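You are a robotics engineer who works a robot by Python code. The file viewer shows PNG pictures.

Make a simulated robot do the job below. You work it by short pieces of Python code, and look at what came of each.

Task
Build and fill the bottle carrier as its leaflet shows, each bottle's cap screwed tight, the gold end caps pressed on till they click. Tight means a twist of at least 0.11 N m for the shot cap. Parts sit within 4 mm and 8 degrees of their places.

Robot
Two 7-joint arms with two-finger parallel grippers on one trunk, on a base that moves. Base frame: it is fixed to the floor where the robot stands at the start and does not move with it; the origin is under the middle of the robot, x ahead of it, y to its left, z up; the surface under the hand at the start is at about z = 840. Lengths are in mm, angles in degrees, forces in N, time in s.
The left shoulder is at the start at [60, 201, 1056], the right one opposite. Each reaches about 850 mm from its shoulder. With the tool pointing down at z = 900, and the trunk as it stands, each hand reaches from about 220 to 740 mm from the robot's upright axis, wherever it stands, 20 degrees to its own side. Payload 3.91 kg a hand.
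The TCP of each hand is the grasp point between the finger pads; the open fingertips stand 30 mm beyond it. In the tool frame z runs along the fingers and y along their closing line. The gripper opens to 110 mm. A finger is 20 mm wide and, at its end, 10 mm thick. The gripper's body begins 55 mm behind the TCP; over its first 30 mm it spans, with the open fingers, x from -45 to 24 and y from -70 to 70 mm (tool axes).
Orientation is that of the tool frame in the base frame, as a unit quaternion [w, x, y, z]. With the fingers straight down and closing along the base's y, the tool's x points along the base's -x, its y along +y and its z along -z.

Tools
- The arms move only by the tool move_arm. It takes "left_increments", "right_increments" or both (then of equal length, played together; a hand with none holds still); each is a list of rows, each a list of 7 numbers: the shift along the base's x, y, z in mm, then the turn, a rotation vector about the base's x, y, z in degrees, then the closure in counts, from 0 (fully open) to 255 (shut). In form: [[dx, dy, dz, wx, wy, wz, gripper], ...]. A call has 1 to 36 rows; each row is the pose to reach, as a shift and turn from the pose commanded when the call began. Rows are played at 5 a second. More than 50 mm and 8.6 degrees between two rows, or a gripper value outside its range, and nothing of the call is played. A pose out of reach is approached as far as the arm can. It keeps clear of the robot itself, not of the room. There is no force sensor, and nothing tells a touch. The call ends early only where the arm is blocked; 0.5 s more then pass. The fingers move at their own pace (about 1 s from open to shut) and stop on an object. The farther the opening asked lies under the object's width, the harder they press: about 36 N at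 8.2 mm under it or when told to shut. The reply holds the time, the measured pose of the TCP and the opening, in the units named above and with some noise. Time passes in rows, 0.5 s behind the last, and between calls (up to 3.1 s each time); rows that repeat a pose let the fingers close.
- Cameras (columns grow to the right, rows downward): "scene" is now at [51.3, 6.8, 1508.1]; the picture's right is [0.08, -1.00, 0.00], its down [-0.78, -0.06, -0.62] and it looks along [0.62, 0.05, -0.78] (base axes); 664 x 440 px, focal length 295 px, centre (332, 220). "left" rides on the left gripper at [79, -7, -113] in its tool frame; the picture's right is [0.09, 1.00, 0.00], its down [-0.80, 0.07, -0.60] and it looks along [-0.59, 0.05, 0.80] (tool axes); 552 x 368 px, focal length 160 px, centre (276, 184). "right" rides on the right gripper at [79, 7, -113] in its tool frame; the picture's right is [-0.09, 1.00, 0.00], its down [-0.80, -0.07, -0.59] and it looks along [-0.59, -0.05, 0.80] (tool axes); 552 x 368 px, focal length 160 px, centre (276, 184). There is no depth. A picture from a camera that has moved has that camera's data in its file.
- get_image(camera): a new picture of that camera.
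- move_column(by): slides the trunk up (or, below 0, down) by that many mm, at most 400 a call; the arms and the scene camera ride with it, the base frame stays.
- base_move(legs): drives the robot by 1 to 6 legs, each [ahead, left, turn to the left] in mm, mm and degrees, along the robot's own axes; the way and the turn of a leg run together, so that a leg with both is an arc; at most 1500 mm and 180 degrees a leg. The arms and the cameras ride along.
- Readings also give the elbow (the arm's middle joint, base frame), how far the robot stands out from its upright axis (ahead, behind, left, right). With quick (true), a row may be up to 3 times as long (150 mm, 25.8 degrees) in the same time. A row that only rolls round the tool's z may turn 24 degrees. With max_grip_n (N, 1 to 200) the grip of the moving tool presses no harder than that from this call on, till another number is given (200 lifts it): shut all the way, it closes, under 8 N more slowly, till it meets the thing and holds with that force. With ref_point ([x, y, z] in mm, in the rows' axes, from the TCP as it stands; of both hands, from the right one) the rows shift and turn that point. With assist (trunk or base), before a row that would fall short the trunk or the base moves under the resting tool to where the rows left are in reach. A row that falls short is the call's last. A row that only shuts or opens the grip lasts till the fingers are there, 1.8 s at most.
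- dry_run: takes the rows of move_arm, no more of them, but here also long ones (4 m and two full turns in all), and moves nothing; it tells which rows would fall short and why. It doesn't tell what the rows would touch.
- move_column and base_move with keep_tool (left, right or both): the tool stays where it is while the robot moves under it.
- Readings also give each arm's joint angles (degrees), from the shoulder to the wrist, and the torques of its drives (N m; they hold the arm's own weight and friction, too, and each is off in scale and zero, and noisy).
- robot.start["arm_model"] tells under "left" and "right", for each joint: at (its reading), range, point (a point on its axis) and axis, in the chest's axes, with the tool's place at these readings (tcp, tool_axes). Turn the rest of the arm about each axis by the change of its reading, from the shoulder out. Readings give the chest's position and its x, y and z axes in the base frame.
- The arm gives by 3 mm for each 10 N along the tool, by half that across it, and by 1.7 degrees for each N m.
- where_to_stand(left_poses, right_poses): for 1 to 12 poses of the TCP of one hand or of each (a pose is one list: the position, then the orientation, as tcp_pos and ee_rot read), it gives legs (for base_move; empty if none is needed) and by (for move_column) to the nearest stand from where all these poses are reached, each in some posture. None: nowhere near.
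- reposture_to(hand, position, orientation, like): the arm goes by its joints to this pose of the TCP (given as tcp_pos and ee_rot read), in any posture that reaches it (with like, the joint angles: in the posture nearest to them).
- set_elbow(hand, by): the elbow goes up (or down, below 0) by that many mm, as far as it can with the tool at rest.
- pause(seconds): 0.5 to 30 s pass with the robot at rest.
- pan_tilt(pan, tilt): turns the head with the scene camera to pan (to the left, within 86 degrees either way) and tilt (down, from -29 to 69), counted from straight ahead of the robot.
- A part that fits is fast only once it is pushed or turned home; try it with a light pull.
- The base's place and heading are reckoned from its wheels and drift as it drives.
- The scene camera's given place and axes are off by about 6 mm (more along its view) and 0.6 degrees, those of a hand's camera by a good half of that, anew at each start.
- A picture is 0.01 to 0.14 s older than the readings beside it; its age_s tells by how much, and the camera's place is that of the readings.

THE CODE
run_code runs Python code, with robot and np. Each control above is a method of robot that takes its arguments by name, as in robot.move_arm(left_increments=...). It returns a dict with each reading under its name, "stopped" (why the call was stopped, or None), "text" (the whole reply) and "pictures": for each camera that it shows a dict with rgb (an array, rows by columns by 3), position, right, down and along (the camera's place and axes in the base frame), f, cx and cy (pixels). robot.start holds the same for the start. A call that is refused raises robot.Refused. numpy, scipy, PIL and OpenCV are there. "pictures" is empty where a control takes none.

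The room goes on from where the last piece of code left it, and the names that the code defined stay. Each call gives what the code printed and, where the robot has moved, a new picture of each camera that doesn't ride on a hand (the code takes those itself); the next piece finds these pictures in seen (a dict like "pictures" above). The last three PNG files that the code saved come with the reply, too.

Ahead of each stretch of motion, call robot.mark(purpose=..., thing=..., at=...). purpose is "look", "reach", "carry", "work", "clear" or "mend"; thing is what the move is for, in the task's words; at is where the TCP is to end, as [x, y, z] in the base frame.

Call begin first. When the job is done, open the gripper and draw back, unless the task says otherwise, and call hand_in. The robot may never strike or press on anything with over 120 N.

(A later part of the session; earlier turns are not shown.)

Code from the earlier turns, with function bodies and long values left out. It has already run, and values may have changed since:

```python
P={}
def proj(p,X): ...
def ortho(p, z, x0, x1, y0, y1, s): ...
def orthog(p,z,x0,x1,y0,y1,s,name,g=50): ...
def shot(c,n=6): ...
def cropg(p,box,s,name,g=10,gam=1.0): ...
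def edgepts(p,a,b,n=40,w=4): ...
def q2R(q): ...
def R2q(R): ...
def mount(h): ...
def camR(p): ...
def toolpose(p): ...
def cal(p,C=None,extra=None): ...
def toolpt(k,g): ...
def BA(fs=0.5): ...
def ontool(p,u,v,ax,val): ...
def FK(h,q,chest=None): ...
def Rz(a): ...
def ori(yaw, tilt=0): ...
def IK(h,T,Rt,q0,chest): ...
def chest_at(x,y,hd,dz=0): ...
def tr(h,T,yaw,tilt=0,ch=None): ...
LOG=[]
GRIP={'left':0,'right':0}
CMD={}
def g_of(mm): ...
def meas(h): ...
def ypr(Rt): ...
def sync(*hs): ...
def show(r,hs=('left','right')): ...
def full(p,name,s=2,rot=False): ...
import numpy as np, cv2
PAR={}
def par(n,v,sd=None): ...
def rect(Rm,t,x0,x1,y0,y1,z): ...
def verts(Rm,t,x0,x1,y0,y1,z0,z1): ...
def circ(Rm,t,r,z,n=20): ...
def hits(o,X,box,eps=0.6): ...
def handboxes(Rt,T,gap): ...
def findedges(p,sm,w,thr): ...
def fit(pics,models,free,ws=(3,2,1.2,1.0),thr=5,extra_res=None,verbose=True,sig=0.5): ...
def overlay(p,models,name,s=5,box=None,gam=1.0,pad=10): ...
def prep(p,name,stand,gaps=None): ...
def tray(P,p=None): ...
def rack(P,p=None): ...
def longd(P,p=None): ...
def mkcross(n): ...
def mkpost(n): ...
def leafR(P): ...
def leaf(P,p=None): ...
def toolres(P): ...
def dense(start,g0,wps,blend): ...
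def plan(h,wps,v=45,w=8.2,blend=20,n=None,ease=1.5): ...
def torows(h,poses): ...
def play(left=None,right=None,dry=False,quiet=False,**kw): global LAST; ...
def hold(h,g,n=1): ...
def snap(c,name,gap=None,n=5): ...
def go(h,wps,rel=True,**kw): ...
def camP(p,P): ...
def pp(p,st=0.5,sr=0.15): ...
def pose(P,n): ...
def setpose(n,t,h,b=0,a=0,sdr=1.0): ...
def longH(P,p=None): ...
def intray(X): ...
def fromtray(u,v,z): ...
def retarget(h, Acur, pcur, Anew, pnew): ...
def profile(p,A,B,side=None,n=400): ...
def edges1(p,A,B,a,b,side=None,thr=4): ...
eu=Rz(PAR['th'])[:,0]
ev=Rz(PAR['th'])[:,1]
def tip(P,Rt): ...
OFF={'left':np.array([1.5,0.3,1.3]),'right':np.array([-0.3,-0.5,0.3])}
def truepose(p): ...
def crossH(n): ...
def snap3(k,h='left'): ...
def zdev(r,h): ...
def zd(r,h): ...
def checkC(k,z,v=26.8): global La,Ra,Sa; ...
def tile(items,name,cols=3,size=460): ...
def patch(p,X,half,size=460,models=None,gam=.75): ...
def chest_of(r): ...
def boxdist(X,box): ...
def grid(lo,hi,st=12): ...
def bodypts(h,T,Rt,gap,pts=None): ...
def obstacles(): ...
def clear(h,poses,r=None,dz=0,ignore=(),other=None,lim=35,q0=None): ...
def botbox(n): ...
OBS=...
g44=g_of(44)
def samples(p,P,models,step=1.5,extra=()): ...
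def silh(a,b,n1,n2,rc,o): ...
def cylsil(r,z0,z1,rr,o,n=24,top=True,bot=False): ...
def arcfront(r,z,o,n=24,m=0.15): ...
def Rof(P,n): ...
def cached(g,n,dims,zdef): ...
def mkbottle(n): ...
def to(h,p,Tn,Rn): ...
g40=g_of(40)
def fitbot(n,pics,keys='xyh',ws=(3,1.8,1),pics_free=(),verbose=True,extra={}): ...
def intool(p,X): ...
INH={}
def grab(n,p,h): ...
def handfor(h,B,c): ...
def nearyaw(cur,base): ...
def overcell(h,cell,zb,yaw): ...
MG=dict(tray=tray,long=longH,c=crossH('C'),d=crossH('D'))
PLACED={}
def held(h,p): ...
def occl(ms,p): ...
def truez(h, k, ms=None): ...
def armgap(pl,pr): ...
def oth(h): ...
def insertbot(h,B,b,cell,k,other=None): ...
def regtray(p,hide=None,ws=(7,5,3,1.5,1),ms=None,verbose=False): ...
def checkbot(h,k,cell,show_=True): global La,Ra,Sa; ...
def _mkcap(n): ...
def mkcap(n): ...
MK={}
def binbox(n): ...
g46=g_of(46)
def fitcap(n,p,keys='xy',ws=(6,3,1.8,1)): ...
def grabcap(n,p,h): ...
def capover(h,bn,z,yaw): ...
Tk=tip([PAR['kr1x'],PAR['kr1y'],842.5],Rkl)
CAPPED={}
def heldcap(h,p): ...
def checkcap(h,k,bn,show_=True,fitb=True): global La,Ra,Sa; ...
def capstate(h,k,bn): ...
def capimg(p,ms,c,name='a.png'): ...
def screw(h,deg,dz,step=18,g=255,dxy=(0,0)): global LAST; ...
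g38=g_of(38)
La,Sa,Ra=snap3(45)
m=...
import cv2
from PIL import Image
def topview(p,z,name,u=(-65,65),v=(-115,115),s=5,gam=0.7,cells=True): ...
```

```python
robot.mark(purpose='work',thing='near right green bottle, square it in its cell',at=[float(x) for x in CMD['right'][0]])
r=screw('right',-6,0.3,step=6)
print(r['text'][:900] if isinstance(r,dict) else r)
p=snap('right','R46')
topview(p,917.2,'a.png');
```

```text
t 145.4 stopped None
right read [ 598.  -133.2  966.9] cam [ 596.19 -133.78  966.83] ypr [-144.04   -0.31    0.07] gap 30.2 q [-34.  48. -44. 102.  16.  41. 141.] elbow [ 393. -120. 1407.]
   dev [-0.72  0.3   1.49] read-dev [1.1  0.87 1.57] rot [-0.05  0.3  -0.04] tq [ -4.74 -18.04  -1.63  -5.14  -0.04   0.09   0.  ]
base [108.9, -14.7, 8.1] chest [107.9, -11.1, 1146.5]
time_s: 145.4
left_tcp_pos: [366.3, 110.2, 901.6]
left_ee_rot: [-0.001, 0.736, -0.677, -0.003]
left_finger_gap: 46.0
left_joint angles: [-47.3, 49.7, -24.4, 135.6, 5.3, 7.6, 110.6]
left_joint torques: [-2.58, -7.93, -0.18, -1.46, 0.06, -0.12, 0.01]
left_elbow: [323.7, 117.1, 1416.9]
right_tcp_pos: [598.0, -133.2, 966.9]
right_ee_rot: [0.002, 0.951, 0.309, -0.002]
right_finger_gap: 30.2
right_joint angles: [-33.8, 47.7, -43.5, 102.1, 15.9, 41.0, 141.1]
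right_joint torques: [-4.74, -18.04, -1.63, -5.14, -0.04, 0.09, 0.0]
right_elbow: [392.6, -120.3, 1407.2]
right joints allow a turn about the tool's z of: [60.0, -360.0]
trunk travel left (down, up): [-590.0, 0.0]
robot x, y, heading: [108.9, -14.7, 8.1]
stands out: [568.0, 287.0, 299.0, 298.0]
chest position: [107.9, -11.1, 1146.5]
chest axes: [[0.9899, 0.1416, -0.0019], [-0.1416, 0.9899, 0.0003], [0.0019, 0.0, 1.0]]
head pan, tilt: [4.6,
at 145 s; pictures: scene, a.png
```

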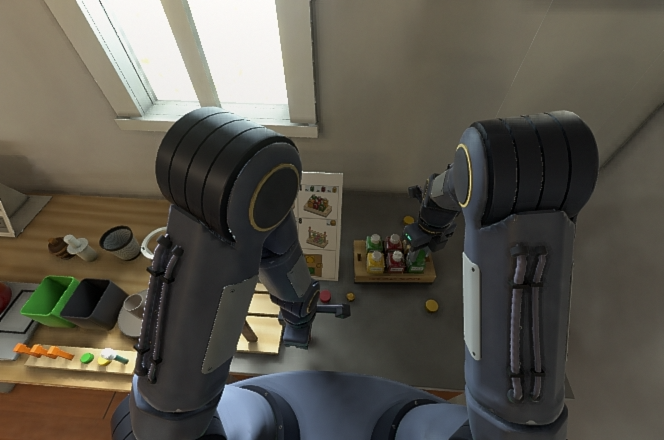

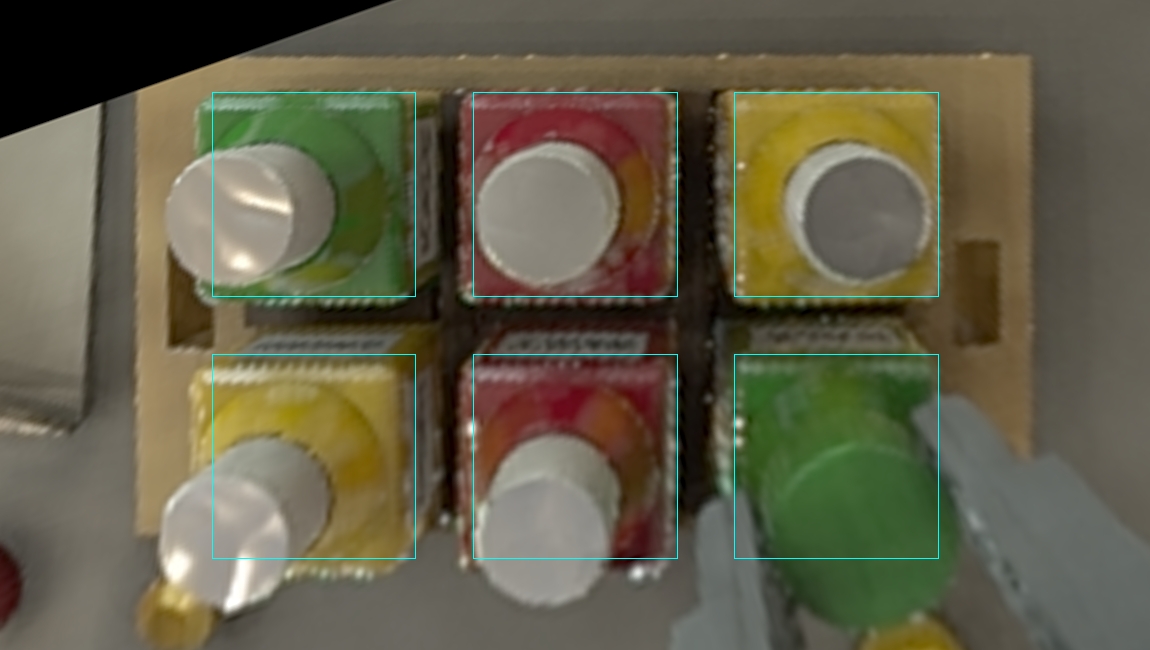

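```python
print(OBS.keys() if isinstance(OBS,dict) else type(OBS))
print({k:v for k,v in PAR.items() if k.startswith('k')})
T0,R0=CMD['right']
ms=[MK['ky1']]
# verify ky1 with the scene picture
Sx=seen['scene']
q=camP(Sa,PAR)
tile([patch(Sa,np.array([PAR['ky1x'],PAR['ky1y'],850]),16,models=[MK['ky1']]),patch(Sa,np.array([PAR['ky2x'],PAR['ky2y'],850]),16,models=[MK['ky2']]),patch(La,np.array([PAR['kr1x'],PAR['kr1y'],850]),26,models=[MK['kr1']])],'a.png')
Tk=np.array([PAR['ky1x'],PAR['ky1y'],900.])
wps=[(T0+[0,0,22],ori(-144),g40),(np.array([Tk[0]+25,Tk[1]+15,990]),ori(-60),g46),(Tk,ori(20),g46)]
P=plan('right',wps,v=35,w=20)
print(type(P),len(P))
print(P[0] if not isinstance(P,tuple) else [type(x) for x in P])
```

```text
dict_keys(['p1', 'p2', 'bg1', 'br1', 'by1', 'br2', 'by2', 'bg2', 'br2n', 'bg2n', 'by1n', 'by2n', 'bg1n', 'br1n'])
{'kr': 15.4, 'kz': 853.7, 'kh': 13.7, 'krr': 0.8, 'kr1x': 365.19491375469323, 'kr1y': 109.74489701725118, 'kr2x': 477.68796660216844, 'kr2y': 84.24474001883897, 'ky1x': 508.7154997934275, 'ky1y': -191.1781868151646, 'kg1x': 595.041256987408, 'kg1y': -133.79666044074364, 'ky2x': 780.3287152654857, 'ky2y': -118.52685269794624, 'kg2x': 781.5123950831198, 'kg2y': 179.54073693371558, 'kg1z': 945.4222937635437, 'kg1b': 0.0, 'kg1a': 0.0, 'kg1h': 0.0}
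Traceback (most recent call last):
  File "code86", line 8, in <module>
    tile([patch(Sa,np.array([PAR['ky1x'],PAR['ky1y'],850]),16,models=[MK['ky1']]),patch(Sa,np.array([PAR['ky2x'],PAR['ky2y'],850]),16,models=[MK['ky2']]),patch(La,np.array([PAR['kr1x'],PAR['kr1y'],850]),26,models=[MK['kr1']])],'a.png')
          ~~~~~^^^^^^^^^^^^^^^^^^^^^^^^^^^^^^^^^^^^^^^^^^^^^^^^^^^^^^^^^^^^^^^^^^
  File "code40", line 10, in patch
    if models: return overlay(p,models,None,s=s,box=box,gam=gam)
                      ~~~~~~~^^^^^^^^^^^^^^^^^^^^^^^^^^^^^^^^^^^
AttributeError: 'list' object has no attribute 'items'
at 145 s; pictures: none, as the robot has not moved
```

```python
def cpatch(p,n,half=16,z=850): return patch(p,np.array([PAR[n+'x'],PAR[n+'y'],z]),half,models={n:MK[n]})
tile([cpatch(Sa,'ky1'),cpatch(Sa,'ky2'),cpatch(La,'kr1',26)],'a.png')
print(OBS['bg1'],OBS['bg1n'],OBS['p1'])
Tk=np.array([PAR['ky1x'],PAR['ky1y'],900.])
wps=[(T0+[0,0,22],ori(-144),g40),(np.array([Tk[0]+25,Tk[1]+15,990]),ori(-60),g46),(Tk,ori(20),g46)]
P=plan('right',wps,v=35,w=20)
print(type(P),len(P))
for x in P: print(np.round(x[0],1),np.round(ypr(x[1]),1),x[2])
print(clear('right',P))
```

```text
(array([[ 0.98, -0.2 ,  0.  ],
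       [ 0.2 ,  0.98,  0.  ],
       [ 0.  ,  0.  ,  1.  ]]), array([ 595.85, -133.74,    0.  ]), (-20.5, -20.5, 840), (20.5, 20.5, 919)) (array([[1., 0., 0.],
       [0., 1., 0.],
       [0., 0., 1.]]), array([ 595.85, -133.74,    0.  ]), (-13, -13, 840), (13, 13, 947)) (array([[ 0.99, -0.14,  0.  ],
       [ 0.14,  0.99,  0.  ],
       [ 0.  ,  0.  ,  1.  ]]), array([330.3, 228.3,   0. ]), (-5, -12, 840), (5, 12, 1005))
<class 'list'> 11
[ 596.9 -134.1  975.9] [-144.    -0.     0.1] 210.42259833690267
[ 585.7 -141.5  987.8] [-129.1    0.     0. ] 159.52319017466164
[ 572.1 -150.6  988.4] [-111.1    0.     0. ] 156.5102782342986
[ 558.5 -159.6  989. ] [-93.   0.   0.] 153.49736629393558
[ 544.9 -168.7  989.5] [-74.9   0.    0. ] 150.48445435357254
[ 533.3 -176.4  985. ] [-56.8   0.    0. ] 148.0
[ 527.1 -180.2  966.1] [-38.8   0.    0. ] 148.0
[ 521.4 -183.6  945.8] [-20.7   0.    0. ] 148.0
[ 515.8 -186.9  925.4] [-2.6  0.   0. ] 148.0
[ 510.6 -190.   906.8] [14.  0.  0.] 148.0
[ 508.7 -191.2  900. ] [20.  0.  0.] 148.0
right 11 rows; ik err 0.0 min elbow 102.0 J7 16.0 141.0 end [ -1.  39. -11. 122. -37.  21.  16.] {'fing-table': (30, 10), 'fing-bg1': (27, 0), 'fing-br1': (28, 0), 'fing-by1': (29, 0), 'fing-by1n': (17, 0), 'fing-bg1n': (0, 0), 'fing-br1n': (16, 0)}
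[ -1.19  38.79 -11.32 121.73 -37.47  21.43  15.84]
at 145 s; pictures: a.png
```

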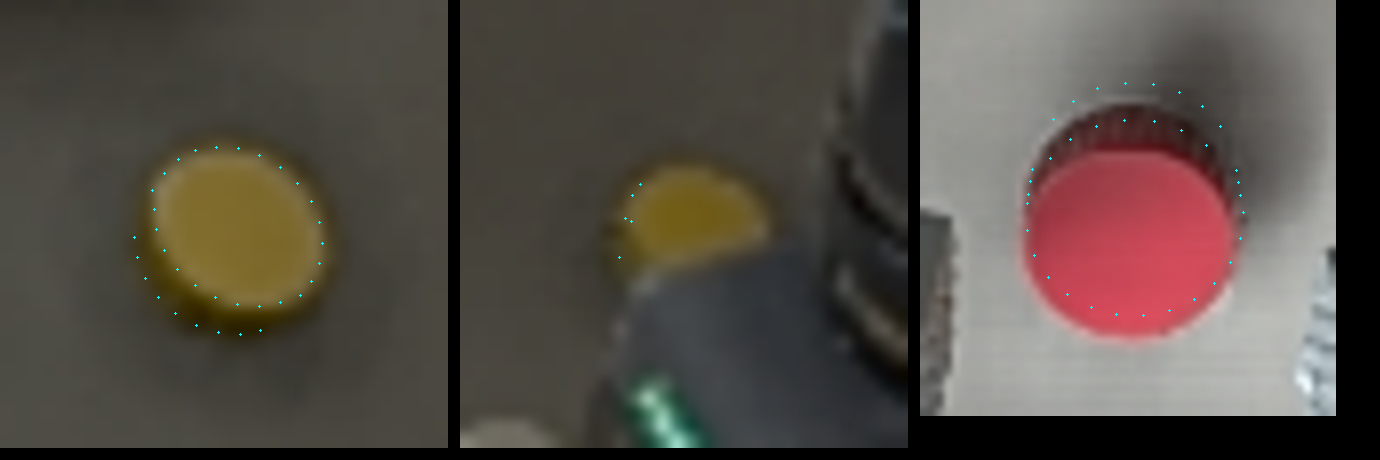

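```python
CAPPED['kg1']=MK['kg1']; INH.pop('right',None)
for n in ['bg1n']:
    o=OBS[n]; OBS[n]=(o[0],o[1],(-15.5,-15.5,840),(15.5,15.5,947))
robot.mark(purpose='clear',thing='green cap on the near right bottle',at=[float(x) for x in T0+[0,0,26]])
GRIP_old=GRIP['right']
P0=[(T0,R0,g40),(T0+[0,0,8],R0,g40)]
CMD_save=CMD['right']; CMD['right']=(T0+[0,0,8],R0); GRIP['right']=g40
wps=[(T0+[0,0,28],ori(-140),g40),(np.array([Tk[0]+25,Tk[1]+15,990]),ori(-60),g46),(Tk-OFF['right'],ori(20),g46)]
P=plan('right',wps,v=35,w=21,blend=12)
CMD['right']=CMD_save; GRIP['right']=GRIP_old
for x in P0+P: print(np.round(x[0],1),np.round(ypr(x[1]),1),round(x[2]))
r=play(right=P0+P[:1],quiet=True)
robot.mark(purpose='reach',thing='near yellow cap',at=[float(x) for x in Tk])
try:
    r=play(right=P[1:])
except robot.Refused as e:
    print('refused',e)
```

```text
[ 596.9 -134.1  965.3] [-144.    -0.     0.2] 162
[ 596.9 -134.1  973.3] [-144.    -0.     0.2] 162
[ 596.8 -134.1  984.4] [-141.7   -0.     0.1] 162
[ 584.6 -142.3  992.7] [-124.4    0.     0. ] 159
[ 568.8 -152.8  991.9] [-104.5    0.     0. ] 156
[ 553.1 -163.3  991. ] [-84.6   0.    0. ] 152
[ 537.4 -173.7  990.1] [-64.6   0.    0. ] 149
[ 529.  -179.   972.7] [-44.7   0.    0. ] 148
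[ 522.9 -182.8  950.2] [-24.8   0.    0. ] 148
[ 516.8 -186.5  927.7] [-4.9  0.   0. ] 148
[ 511.2 -189.9  907. ] [13.4  0.   0. ] 148
[ 509.2 -191.2  899.5] [20.  0.  0.] 148
refused row 1 steps farther than a row can; nothing moved
at 147 s; pictures: scene
```

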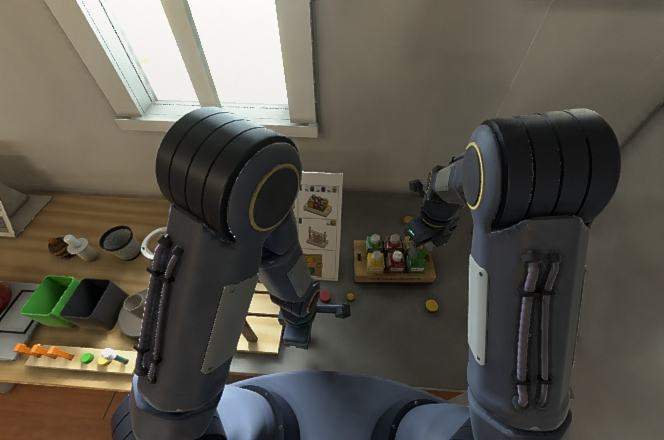

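```python
print(CMD['right'][0],ypr(CMD['right'][1]),GRIP)
assert abs(CMD['right'][0][2]-984.4)<0.3
wps=[(np.array([592,-137,993.]),ori(-130),g40),(np.array([Tk[0]+25,Tk[1]+15,990]),ori(-60),g46),(Tk-OFF['right'],ori(20),g46)]
P=plan('right',wps,v=35,w=18,blend=14)
for x in P: print(np.round(x[0],1),np.round(ypr(x[1]),1),round(x[2]))
clear('right',P)
r=play(right=P,quick=True)
p=snap('right','R47')
fitcap('ky1',p)
```

```text
[ 596.83 -134.12  984.39] [-141.69   -0.02    0.09] {'left': 148, 'right': 162}
[ 594.5 -135.5  988.6] [-136.   -0.    0.] 162
[ 584.  -142.4  992.6] [-120.4    0.     0. ] 160
[ 569.8 -151.9  991.9] [-103.4    0.     0. ] 157
[ 555.7 -161.4  991.1] [-86.4   0.    0. ] 153
[ 541.5 -170.9  990.4] [-69.4   0.    0. ] 150
[ 531.4 -177.6  981.3] [-52.3   0.    0. ] 148
[ 526.2 -180.8  962.1] [-35.3   0.    0. ] 148
[ 520.9 -184.   942.8] [-18.3   0.    0. ] 148
[ 515.7 -187.2  923.6] [-1.3  0.   0. ] 148
[ 511.  -190.1  905.9] [14.3  0.   0. ] 148
[ 509.2 -191.2  899.5] [20.  0.  0.] 148
right 11 rows; ik err 0.0 min elbow 102.0 J7 16.0 136.0 end [ -1.  39. -11. 122. -37.  21.  16.] {'fing-table': (29, 10), 'fing-bg1': (29, 6), 'fing-by1n': (20, 0), 'fing-bg1n': (12, 0), 'fing-br1n': (15, 0)}
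t 149.5 stopped None
right read [ 509.3 -191.6  901.1] cam [ 508.17 -191.59  900.28] ypr [20.17 -0.27 -0.02] gap 46.1 q [ -2.  38. -12. 122. -37.  21.  16.] elbow [ 414. -257. 1392.]
   dev [-1.04 -0.41  0.78] read-dev [ 0.08 -0.42  1.6 ] rot [ 0.07 -0.27  0.17] tq [ -4.19 -15.8    0.35  -2.03  -0.03   0.09   0.11]
base [108.9, -14.7, 8.1] chest [106.0, -13.1, 1145.3]
ky1x=508.72(0.17), ky1y=-189.50(0.18)
[('R47', 'ky1', 35, 0.24)]
at 150 s; pictures: scene
```

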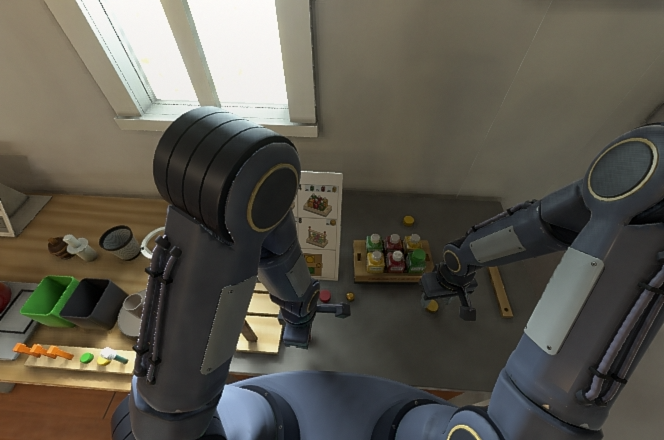

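```python
full(p,'b.png',2)
tile([cpatch(p,'ky1',26)],'a.png',cols=1)
print(intool(p,np.array([PAR['ky1x'],PAR['ky1y'],853.7])))
print([ (k,round(v,3)) for k,v in PAR.items() if k[0] in 'RL' and len(k)<5][:60])
print([k for k in PAR if not (k[0] in 'RLS' and any(ch.isdigit() for ch in k[1:3]))])
```

```text
[-1.01  1.79 46.59]
[('L5_0', 0.757), ('L5_1', 0.147), ('L5_2', -0.849), ('L5_3', -0.054), ('L5_4', -0.138), ('L5_5', 0.071), ('R5_0', 0.17), ('R5_1', -0.984), ('R5_2', -0.03), ('R5_3', 0.168), ('R5_4', -0.145), ('R5_5', -0.114), ('L6_0', 0.715), ('L6_1', 1.299), ('L6_2', -0.337), ('L6_3', 0.058), ('L6_4', -0.149), ('L6_5', 0.068), ('R6_0', 0.119), ('R6_1', -0.831), ('R6_2', 0.06), ('R6_3', 0.151), ('R6_4', -0.148), ('R6_5', -0.116), ('L7_0', -0.137), ('L7_1', 1.006), ('L7_2', 0.228), ('L7_3', 0.003), ('L7_4', -0.061), ('L7_5', 0.092), ('L8_0', 0.095), ('L8_1', 0.008), ('L8_2', 1.388), ('L8_3', 0.195), ('L8_4', -0.076), ('L8_5', 0.184), ('L9_0', 0.057), ('L9_1', -1.234), ('L9_2', 0.026), ('L9_3', -0.422), ('L9_4', -0.126), ('L9_5', -0.083)]
['scene0', 'scene1', 'scene2', 'scene3', 'scene4', 'scene5', 'left0', 'left1', 'left2', 'left3', 'left4', 'left5', 'right0', 'right1', 'right2', 'right3', 'right4', 'right5', 'st0x', 'st0y', 'st0h', 'tx', 'ty', 'th', 'tz', 'tLo', 'tWo', 'tLi', 'tWi', 'tm', 'tml', 'tmw', 'tfl', 'tzb', 'rx', 'ry', 'rh', 'rz', 'rL', 'rW', 'lx', 'ly', 'lh', 'dz', 'lL', 'dt', 'lsp', 'lsw', 'c1x', 'c1y', 'c2x', 'c2y', 'cL', 'p1x', 'p1y', 'p2x', 'p2y', 'pz', 'pw', 'pt', 'pinz', 'pinr', 'fx', 'fy', 'fz', 'fh', 'fa', 'fW', 'fH', 'g0', 'g1', 'g2', 'g3', 'g4', 'g5', 'g6', 'dH', 'Hx', 'Hy', 'Hz', 'Hh', 'Hb', 'Ha', 'Cx', 'Cy', 'Cz', 'Ch', 'Cb', 'Ca', 'Dx', 'Dy', 'Dz', 'Dh', 'Db', 'Da', 'bw', 'bsh', 'bnr', 'bnz', 'bn0', 'z0', 'bg1x', 'bg1y', 'bg1h', 'br1x', 'br1y',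 'br1h', 'by1x', 'by1y', 'by1h', 'br2x', 'br2y', 'br2h', 'by2x', 'by2y', 'by2h', 'bg2x', 'bg2y', 'bg2h', 'bch', 'brc', 'lbw', 'lb0', 'lb1', 'lbo', 'bnrr', 'br2z', 'br2b', 'br2a', 'bg2z', 'bg2b', 'bg2a', 'by1z', 'by1b', 'by1a', 'bg1z', 'bg1b', 'bg1a', 'by2z', 'by2b', 'by2a', 'kr', 'kz', 'kh', 'krr', 'kr1x', 'kr1y', 'kr2x', 'kr2y', 'ky1x', 'ky1y', 'kg1x', 'kg1y', 'ky2x', 'ky2y', 'kg2x', 'kg2y', 'br1z', 'br1b', 'br1a', 'kg1z', 'kg1b', 'kg1a', 'kg1h']
at 150 s; pictures: b.png, a.png
```

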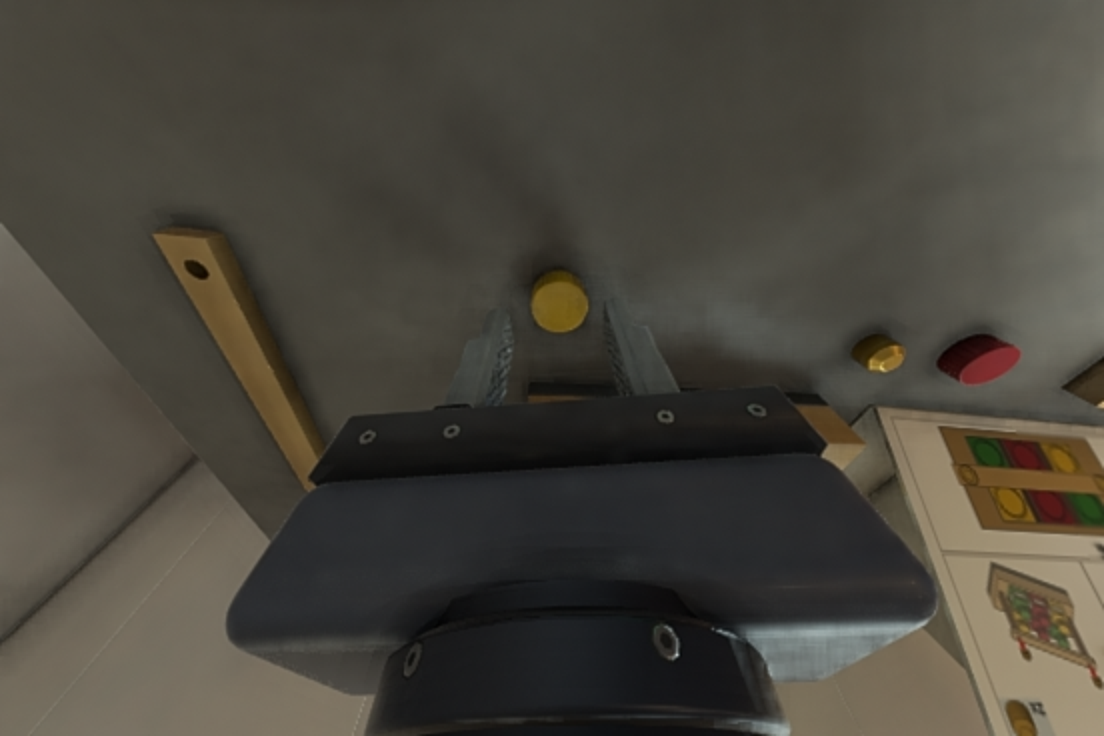

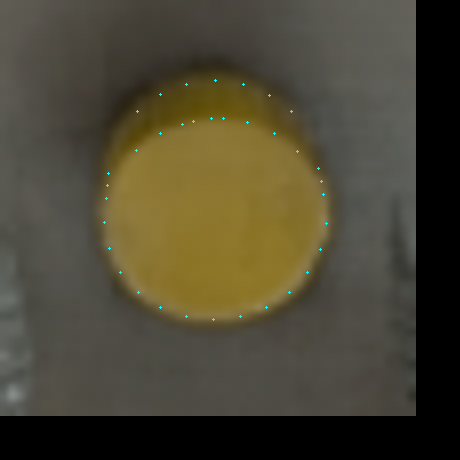

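```python
Tn=np.array([PAR['ky1x'],PAR['ky1y'],873.3])
Tc,Rc=to('right',p,Tn,ori(20))
print(Tc,ypr(Rc))
robot.mark(purpose='reach',thing='near yellow cap',at=[float(x) for x in Tn])
P=plan('right',[(Tc,Rc,g44)],v=14)
P=P+[(Tc,Rc,255)]
r=play(right=P,max_grip_n=12)
p=snap('right','R48')
grabcap('ky1',p,'right')
tile([cpatch(p,'ky1',26)],'a.png',cols=1)
```

```text
[ 509.76 -189.1   872.51] [19.83  0.27  0.02]
t 152.3 stopped None
right read [ 509.8 -190.   873.5] cam [ 508.46 -191.1   873.67] ypr [19.68  0.24  0.03] gap 30.2 q [ -2.  44. -14. 121. -38.  17.  17.] elbow [ 434. -246. 1377.]
   dev [-1.3  -2.    1.15] read-dev [ 0.04 -0.9   0.99] rot [ 0.02 -0.03 -0.15] tq [ -3.86 -16.78   0.63  -1.65   0.02   0.18   0.01]
base [108.9, -14.7, 8.1] chest [106.1, -13.2, 1145.3]
ky1x=508.43(0.25), ky1y=-190.94(0.23), ky1z=854.33(0.47)
[('R48', 'ky1', 47, 0.43)]
in hand [-0.11  0.15 19.33]
at 152 s; pictures: scene, a.png
```

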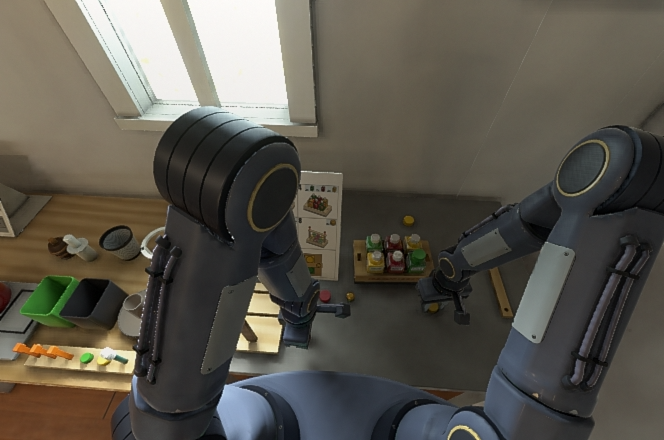

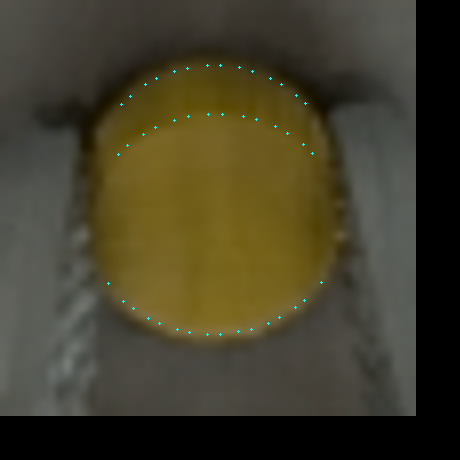

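```python
Th,Rh=capover('right','by2',943.3+19,160)
print(Th,ypr(Rh))
T0,R0=CMD['right']
wps=[(T0+[0,0,25],ori(28),255),(np.array([518,-165,985.]),ori(75),255),(np.array([565,-50,994.]),ori(145),255),(Th-OFF['right'],Rh,255)]
P=plan('right',wps,v=32,w=16,blend=18)
for x in P: print(np.round(x[0],1),np.round(ypr(x[1]),1),round(x[2]))
q=clear('right',P,other='left')
full_turn=[(Th+[0,0,-14],ori(y),255) for y in range(160,-181,-20)]
clear('right',full_turn,other='left',q0=q)
```

```text
[573.72 -32.24 981.63] [160.     0.24   0.03]
[ 509.8 -189.1  882.6] [23.1  0.2  0. ] 255
[ 511.  -185.5  910.1] [34.8  0.   0. ] 255
[ 513.6 -177.8  938.5] [50.  0.  0.] 255
[ 516.3 -170.   966.7] [65.2  0.   0. ] 255
[ 521.8 -155.7  985. ] [80.4  0.   0. ] 255
[ 531.8 -131.3  987.6] [95.5  0.   0. ] 255
[ 542.  -106.4  989.6] [110.7   0.    0. ] 255
[552.2 -81.4 991.5] [125.9   0.    0. ] 255
[562.3 -56.9 992.7] [141.   0.  -0.] 255
[571.1 -38.2 985.5] [154.9   0.2   0. ] 255
[574.2 -32.2 981.1] [160.    0.2   0. ] 255
right 11 rows; ik err 0.0 min elbow 100.0 J7 -99.0 15.0 end [  2.  47.  27. 100. -49.  56. -99.] {'fing-table': (12, 0), 'fing-by2': (32, 10), 'fing-bg2n': (26, 10), 'fing-by2n': (4, 10), 'fing-bg1n': (29, 6), 'fing-br1n': (15, 7)}
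right 18 rows; ik err 0.0 min elbow 100.0 J7 -98.0 172.0 end [-56.  64. -59. 100.  42.  50. 172.] {'fing-br1': (26, 14), 'fing-by2': (19, 17), 'fing-bg2': (26, 0), 'fing-bg2n': (25, 15), 'fing-by2n': (0, 0), 'fing-br1n': (24, 1), 'cam-leaf': (30, 14)}
at 152 s; pictures: none, as the robot has not moved
```

```python
robot.mark(purpose='carry',thing='yellow cap to the near left yellow bottle',at=[float(x) for x in Th])
r=play(right=P,quick=True)
out=checkcap('right',9,'by2')
print(out if not isinstance(out,tuple) else [o for o in out if not isinstance(o,dict)])
```

```text
t 155.5 stopped None
right read [572.1 -31.2 979.4] cam [571.86 -31.29 980.28] ypr [159.82  -0.07   0.14] gap 30.2 q [  3.  46.  28. 100. -49.  56. -98.] elbow [ 448. -261. 1361.]
   dev [-2.36  0.95 -0.85] read-dev [-2.12  1.04 -1.73] rot [-0.    0.33 -0.18] tq [ -4.53 -19.26   2.73  -4.13  -0.06   0.09   0.08]
base [108.9, -14.7, 8.1] chest [106.2, -12.8, 1145.3]
R9 pic shift [1.02, -1.28, -1.69, -0.05, -0.33, -0.18]
ky1x=572.82(0.21), ky1y=-32.33(0.19), ky1z=959.37(0.37), by2x=573.29(0.14), by2y=-32.77(0.19), by2h=8.95(0.75)
[('R9', 'by2', 62, 0.26), ('R9', 'ky1', 48, 0.21)]
cap-neck [-0.47  0.44 16.07] by grip [-0.5   0.04 15.96] neck in tray [-27.11  51.66 943.3 ] bottle yaw off -2.7715380757760872
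[array([572.82, -32.33, 959.37]), array([573.29, -32.77, 943.3 ])]
at 156 s; pictures: scene, a.png
```

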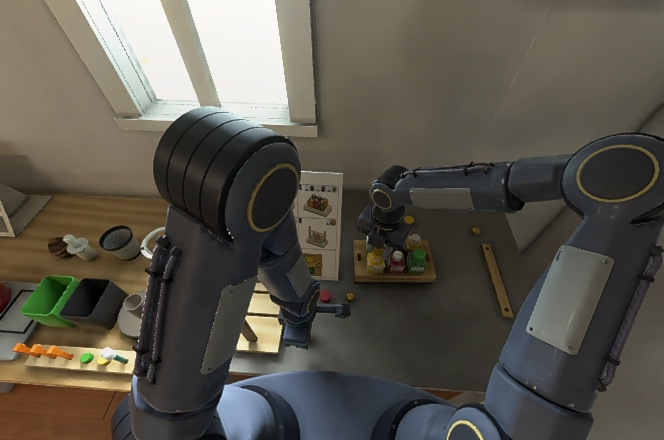

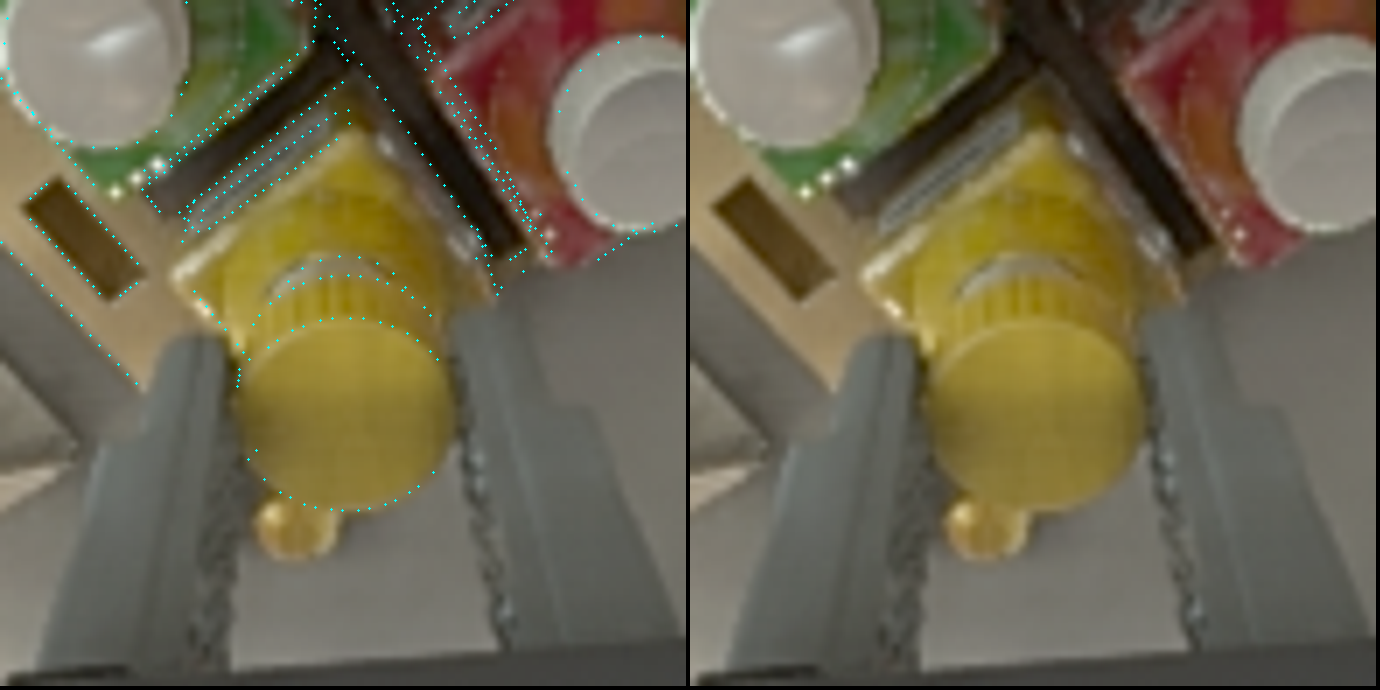

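```python
T0,R0=CMD['right']
robot.mark(purpose='carry',thing='yellow cap onto the near left yellow bottle',at=[float(x) for x in T0+[0.5,-0.3,-10]])
P=plan('right',[(T0+[0.5,-0.3,-12.3],R0,255)],v=5)
r=play(right=P)
p,ms,c,nk=capstate('right',9,'by2')
capimg(p,ms,c)
```

```text
t 156.5 stopped None
right read [573.7 -32.4 970.5] cam [571.85 -32.45 970.06] ypr [159.89  -0.06   0.12] gap 30.2 q [  3.  48.  27. 100. -50.  55. -98.] elbow [ 452. -257. 1356.]
   dev [-2.86  0.09  1.23] read-dev [-1.02  0.14  1.67] rot [ 0.01  0.31 -0.11] tq [ -3.51 -17.4    1.62  -4.38  -0.24   0.05  -0.04]
base [108.9, -14.7, 8.1] chest [105.9, -12.7, 1145.4]
Rc9 pic shift [1.91, -0.54, -0.87, -0.2, 0.05, -0.38]
cap-neck [0.73 1.28 6.83] by grip [0.63 0.81 6.56] neck in tray [-27.72  50.51 943.3 ] bottle yaw off 1.8
at 157 s; pictures: scene, a.png
```

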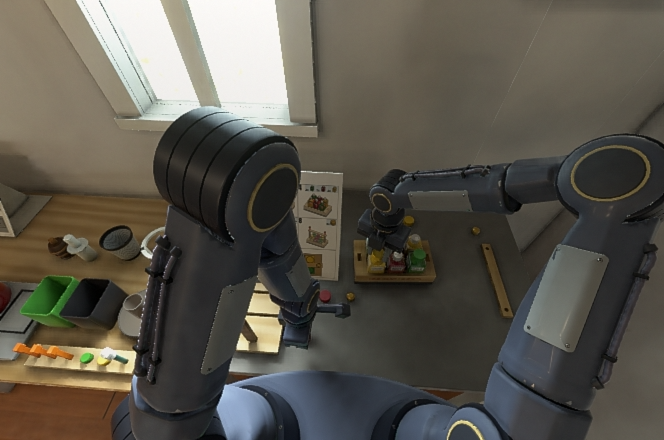

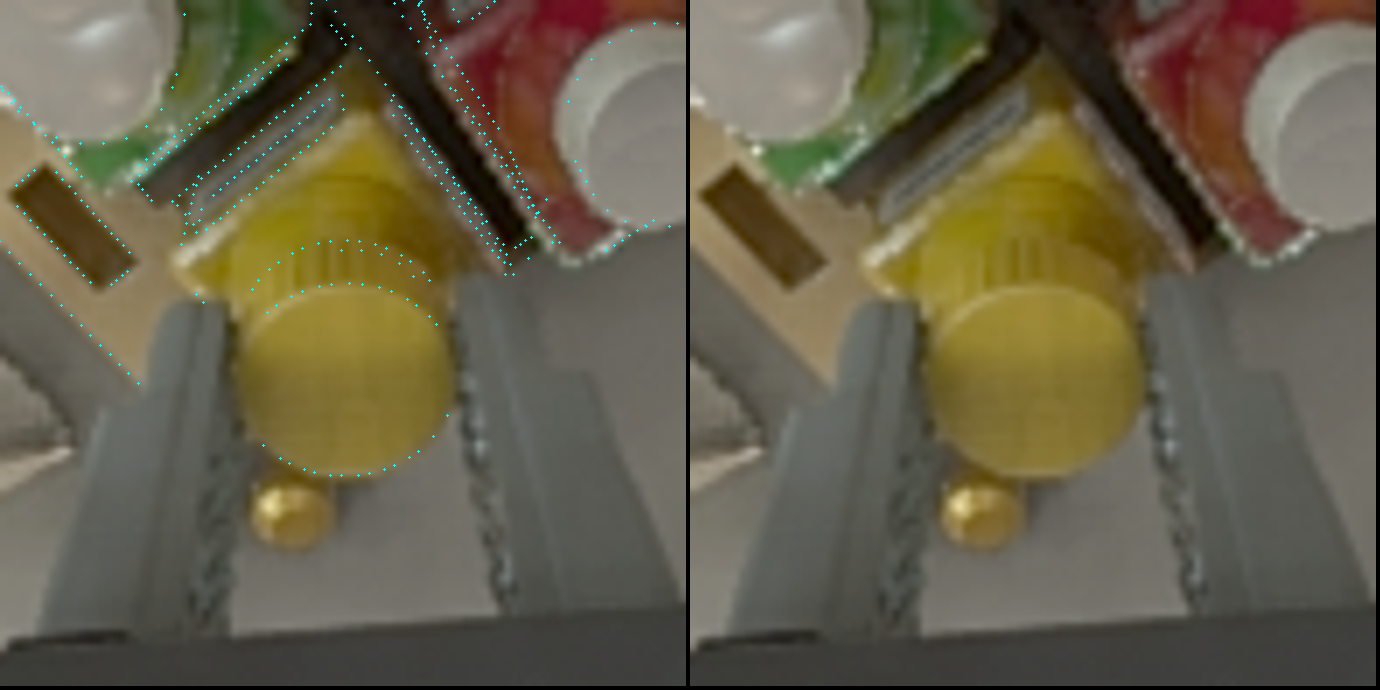

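```python
robot.mark(purpose='work',thing='screw the yellow cap on the near left bottle',at=[float(x) for x in CMD['right'][0]])
r=screw('right',315,-2.2,step=22.5)
p,ms,c,nk=capstate('right',10,'by2')
capimg(p,ms,c)
```

```text
t 159.9 stopped None
right read [574.1 -31.3 968.5] cam [572.96 -33.01 967.57] ypr [-154.77    0.18   -0.17] gap 30.2 q [-48.  54. -45. 100.  24.  43. 160.] elbow [ 360.  -54. 1400.]
   dev [-1.76 -0.47  0.94] read-dev [-0.62  1.24  1.87] rot [0.16 0.14 0.23] tq [ -3.65 -15.75  -2.13  -4.5    0.     0.07   0.  ]
base [108.9, -14.7, 8.1] chest [107.0, -9.9, 1146.2]
Rc10 pic shift [1.29, 0.25, -0.92, -0.05, -0.22, -0.27]
cap-neck [ 1.17 -0.59  4.36] by grip [ 1.12 -0.86  4.02] neck in tray [-27.04  52.4  943.3 ] bottle yaw off -2.0
at 160 s; pictures: scene, a.png
```

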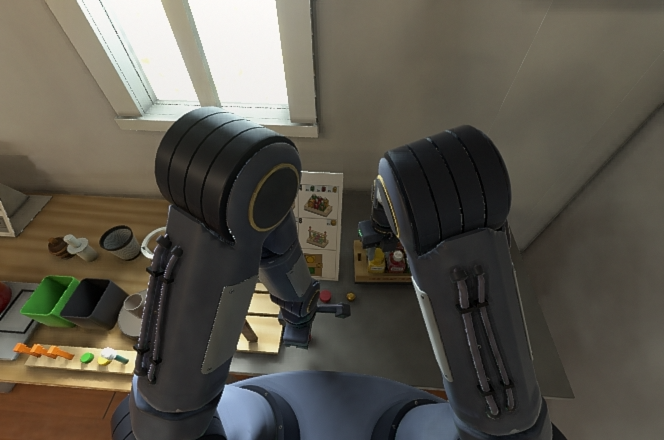

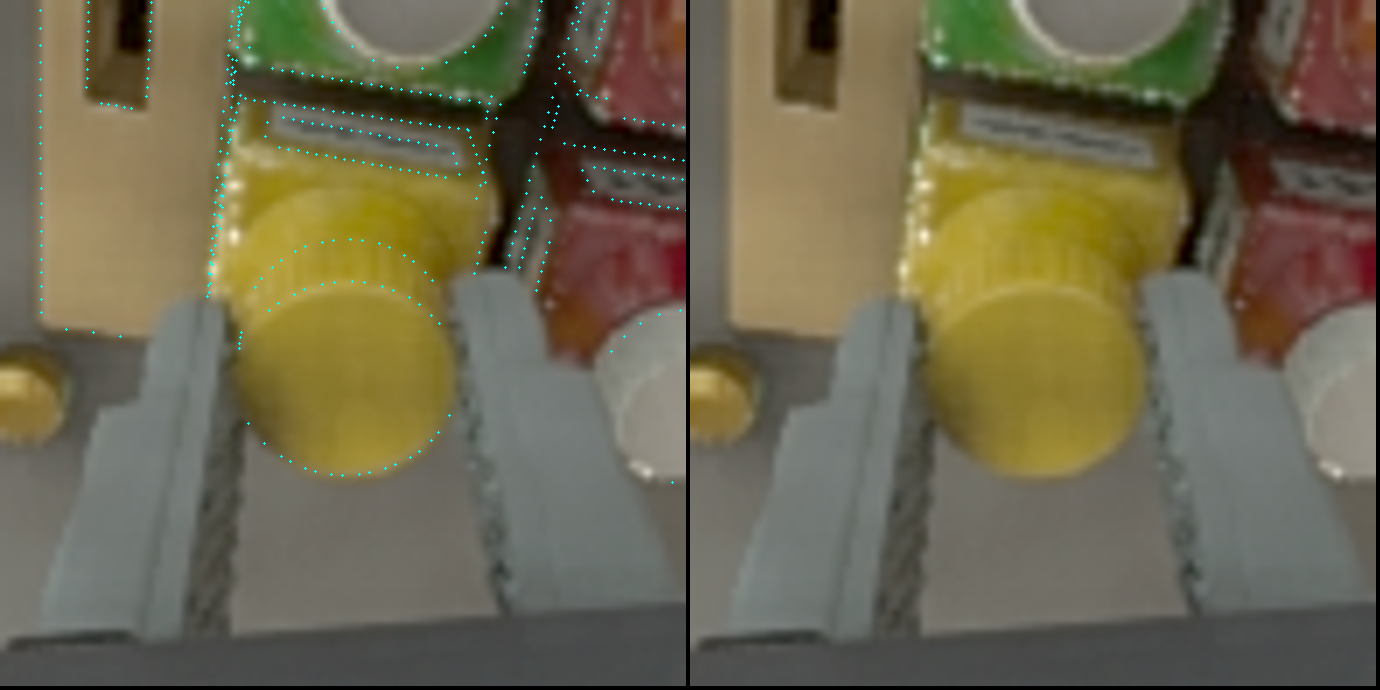

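```python
print(type(LOG),len(LOG),type(LOG[-1]))
for e in LOG[-18:]:
    r_=e if isinstance(e,dict) else [x for x in e if isinstance(x,dict)][0]
    print(r_['time_s'],r_['right_tcp_pos'],r_['right_joint angles'][6],r_['right_joint torques'][6],r_['right_finger_gap'])
```

```text
<class 'list'> 63 <class 'dict'>
117.5 [597.2, -133.2, 983.2] -130.4 0.01 30.3
118.7 [597.4, -133.6, 972.6] -130.4 0.04 30.3
119.4 [595.4, -133.8, 969.1] -130.1 0.09 30.3
122.1 [596.9, -132.1, 968.9] 29.2 0.13 30.3
124.2 [594.8, -133.3, 969.4] 124.4 0.13 30.3
125.8 [594.6, -133.2, 969.0] 158.1 0.1 30.3
129.5 [596.9, -133.5, 968.4] -63.1 0.02 38.5
132.4 [596.9, -133.5, 968.3] -9.6 -0.04 30.1
133.9 [598.1, -133.3, 966.6] 40.6 -0.01 30.1
135.3 [598.3, -133.3, 966.1] 88.3 0.15 30.1
136.7 [595.5, -133.7, 965.1] 134.0 0.25 30.2
138.2 [596.5, -131.6, 965.6] 145.5 0.31 30.2
145.4 [598.0, -133.2, 966.9] 141.1 0.0 30.2
149.5 [509.3, -191.6, 901.1] 15.6 0.11 46.1
152.3 [509.8, -190.0, 873.5] 17.4 0.01 30.2
155.5 [572.1, -31.2, 979.4] -98.0 0.08 30.2
156.5 [573.7, -32.4, 970.5] -97.6 -0.04 30.2
159.9 [574.1, -31.3, 968.5] 160.2 0.0 30.2
at 160 s; pictures: none, as the robot has not moved
```

```python
def rollrows(h,T,R,deg,dz,g,step=22.5):
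    n=int(np.ceil(abs(deg)/step)); out=[]
    from scipy.spatial.transform import Rotation as Ro
    for i in range(1,n+1):
        out.append((T+np.array([0,0,dz*i/n]),Ro.from_euler('z',-deg*i/n,degrees=True).as_matrix()@R,g))
    return out
def restroke(h,back,fwd,up=2.0,dz=-1.6):
    T,R=CMD[h]
    P=[(T+[0,0,0],R,g38)]
    P+=rollrows(h,T,R,-back,up,g38)
    T1,R1,_=P[-1]
    P+=[(T1,R1,255)]
    P+=rollrows(h,T1,R1,fwd,dz,255)
    print(len(P),'rows')
    return P
P=restroke('right',292.5,240,up=2.0,dz=-2.4)
r=play(right=P)
p,ms,c,nk=capstate('right',11,'by2')
capimg(p,ms,c)
```

```text
26 rows
t 167.2 stopped None
right read [574.8 -32.  966.3] cam [574.01 -34.91 966.68] ypr [-102.42    0.11   -0.28] gap 30.3 q [-40.  50. -33. 100.   9.  41. 119.] elbow [ 375.  -94. 1407.]
   dev [-0.7  -2.37  0.45] read-dev [0.08 0.54 0.07] rot [-0.06  0.33  0.08] tq [ -4.18 -17.74  -1.38  -5.34   0.11  -0.22   0.28]
base [108.9, -14.7, 8.1] chest [107.2, -10.3, 1146.3]
Rc11 pic shift [0.54, 0.75, -1.02, 0.43, -0.46, 0.07]
cap-neck [ 0.13 -0.98  3.22] by grip [-0.11 -2.07  3.03] neck in tray [-25.42  52.06 943.3 ] bottle yaw off -2.8
at 167 s; pictures: scene, a.png
```

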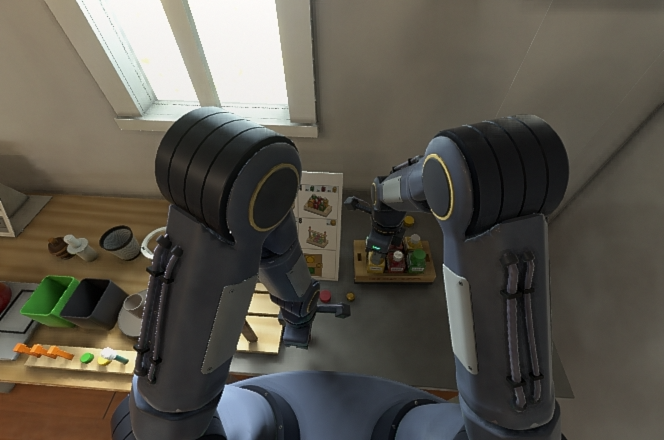

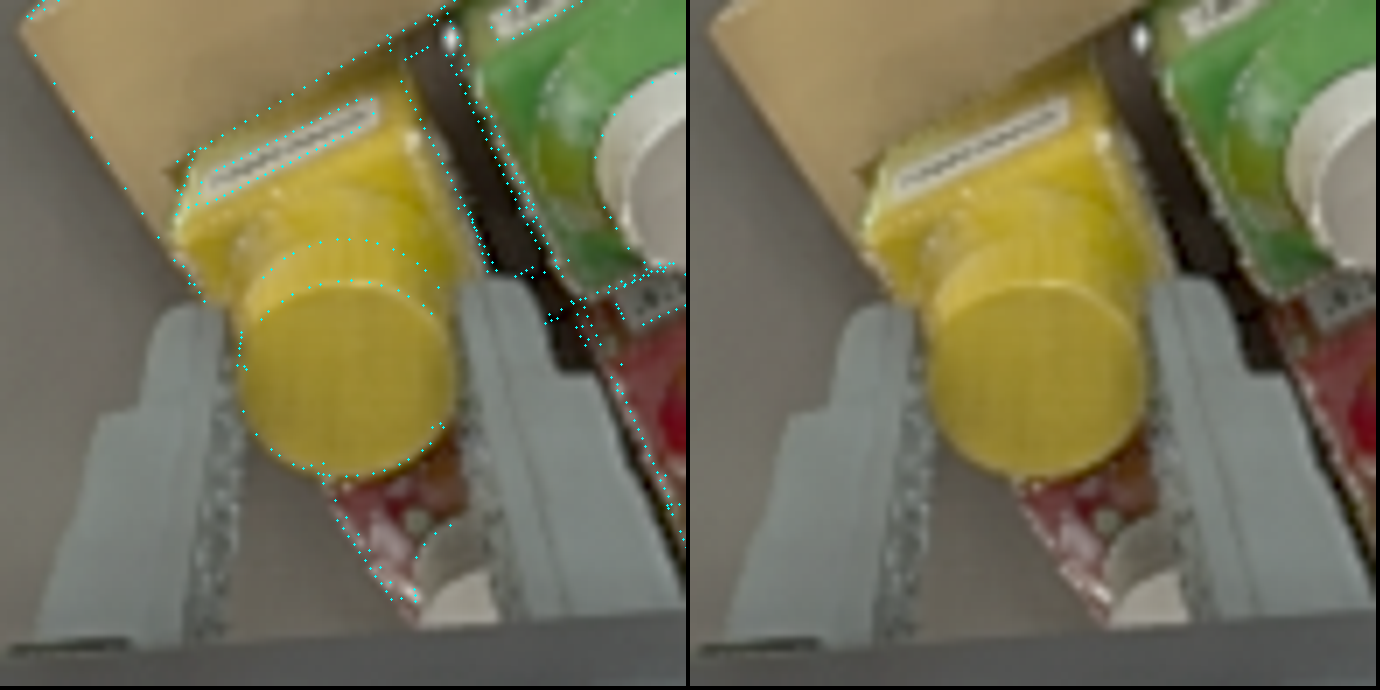

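```python
def tq7(h,n=12):
    v=[]
    for i in range(n):
        r_=robot.get_image(camera=h)
        if h+'_joint torques' in r_: v.append(r_[h+'_joint torques'][6])
    return (round(float(np.mean(v)),3),round(float(np.std(v)),3),len(v)) if v else None
print(tq7('right'))
topview(p,917.2,'a.png',u=(-75,75))
S=snap('scene','S49')
overlay(S,{'tray':MG['tray']},'b.png',s=9)
```

```text
None
at 167 s; pictures: a.png, b.png
```

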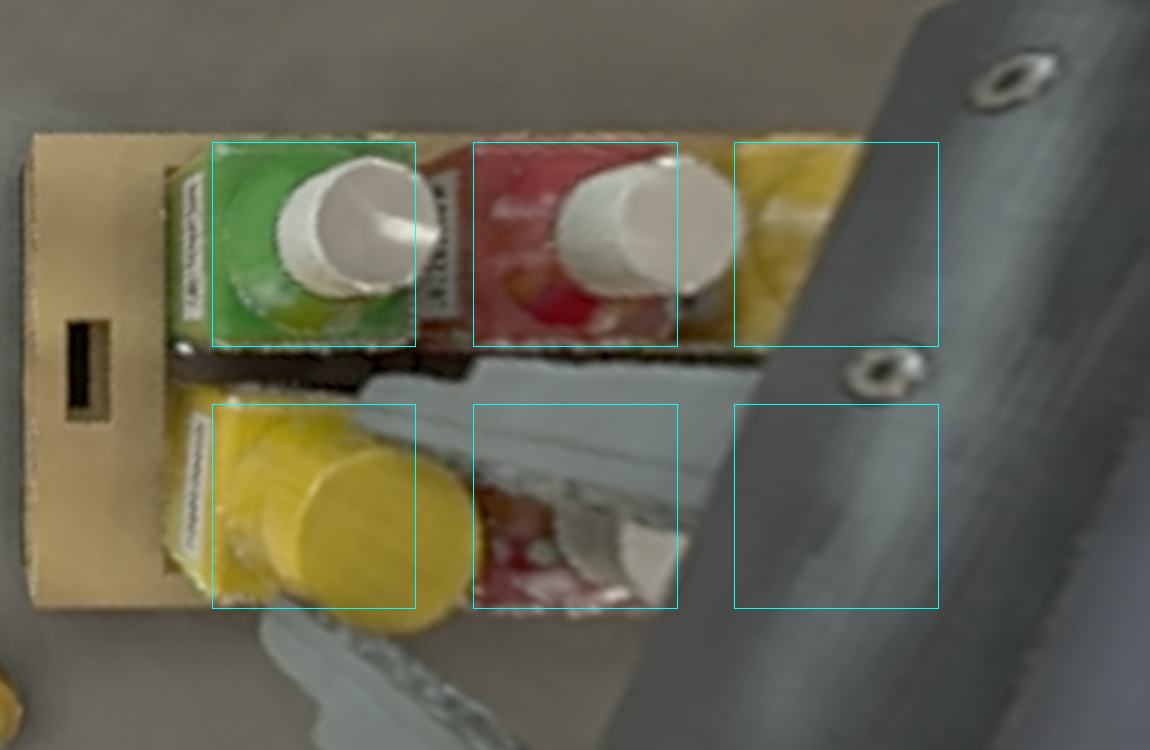

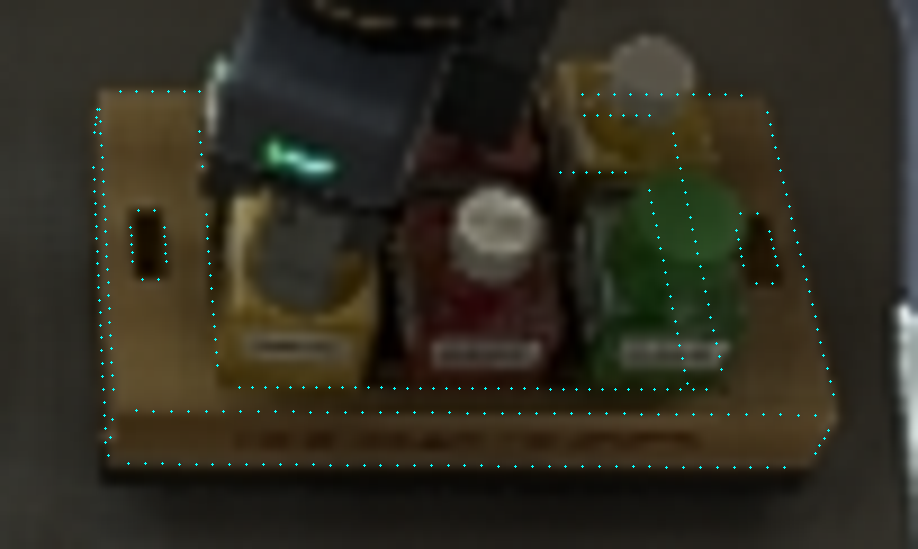

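```python
r_=robot.get_image(camera='right'); print(r_.keys()); print(r_['text'][:1500])
```

```text
dict_keys(['stopped', 'text', 'taken', 'pictures'])
taken
at 167 s; pictures: none, as the robot has not moved
```

```python
r=screw('right',30,-0.2,step=15)
p,ms,c,nk=capstate('right',12,'by2')
topview(p,917.2,'a.png',u=(-75,75));
```

```text
t 168.6 stopped None
right read [575.5 -32.1 966.8] cam [572.74 -32.13 967.13] ypr [-132.29   -0.05   -0.45] gap 30.2 q [-45.  53. -40. 100.  18.  42. 142.] elbow [ 368.  -68. 1401.]
   dev [-1.98  0.41  1.1 ] read-dev [0.78 0.44 0.77] rot [0.1  0.55 0.21] tq [ -3.43 -17.27  -2.01  -6.18   0.1   -0.31   0.35]
base [108.9, -14.6, 8.1] chest [107.1, -10.1, 1146.4]
Rc12 pic shift [1.44, -1.22, -2.39, 0.03, -0.52, -0.56]
cap-neck [-0.61 -0.41  2.24] by grip [-1.13 -0.79  2.11] neck in tray [-25.01  51.34 943.3 ] bottle yaw off -6.0
at 169 s; pictures: scene, a.png
```

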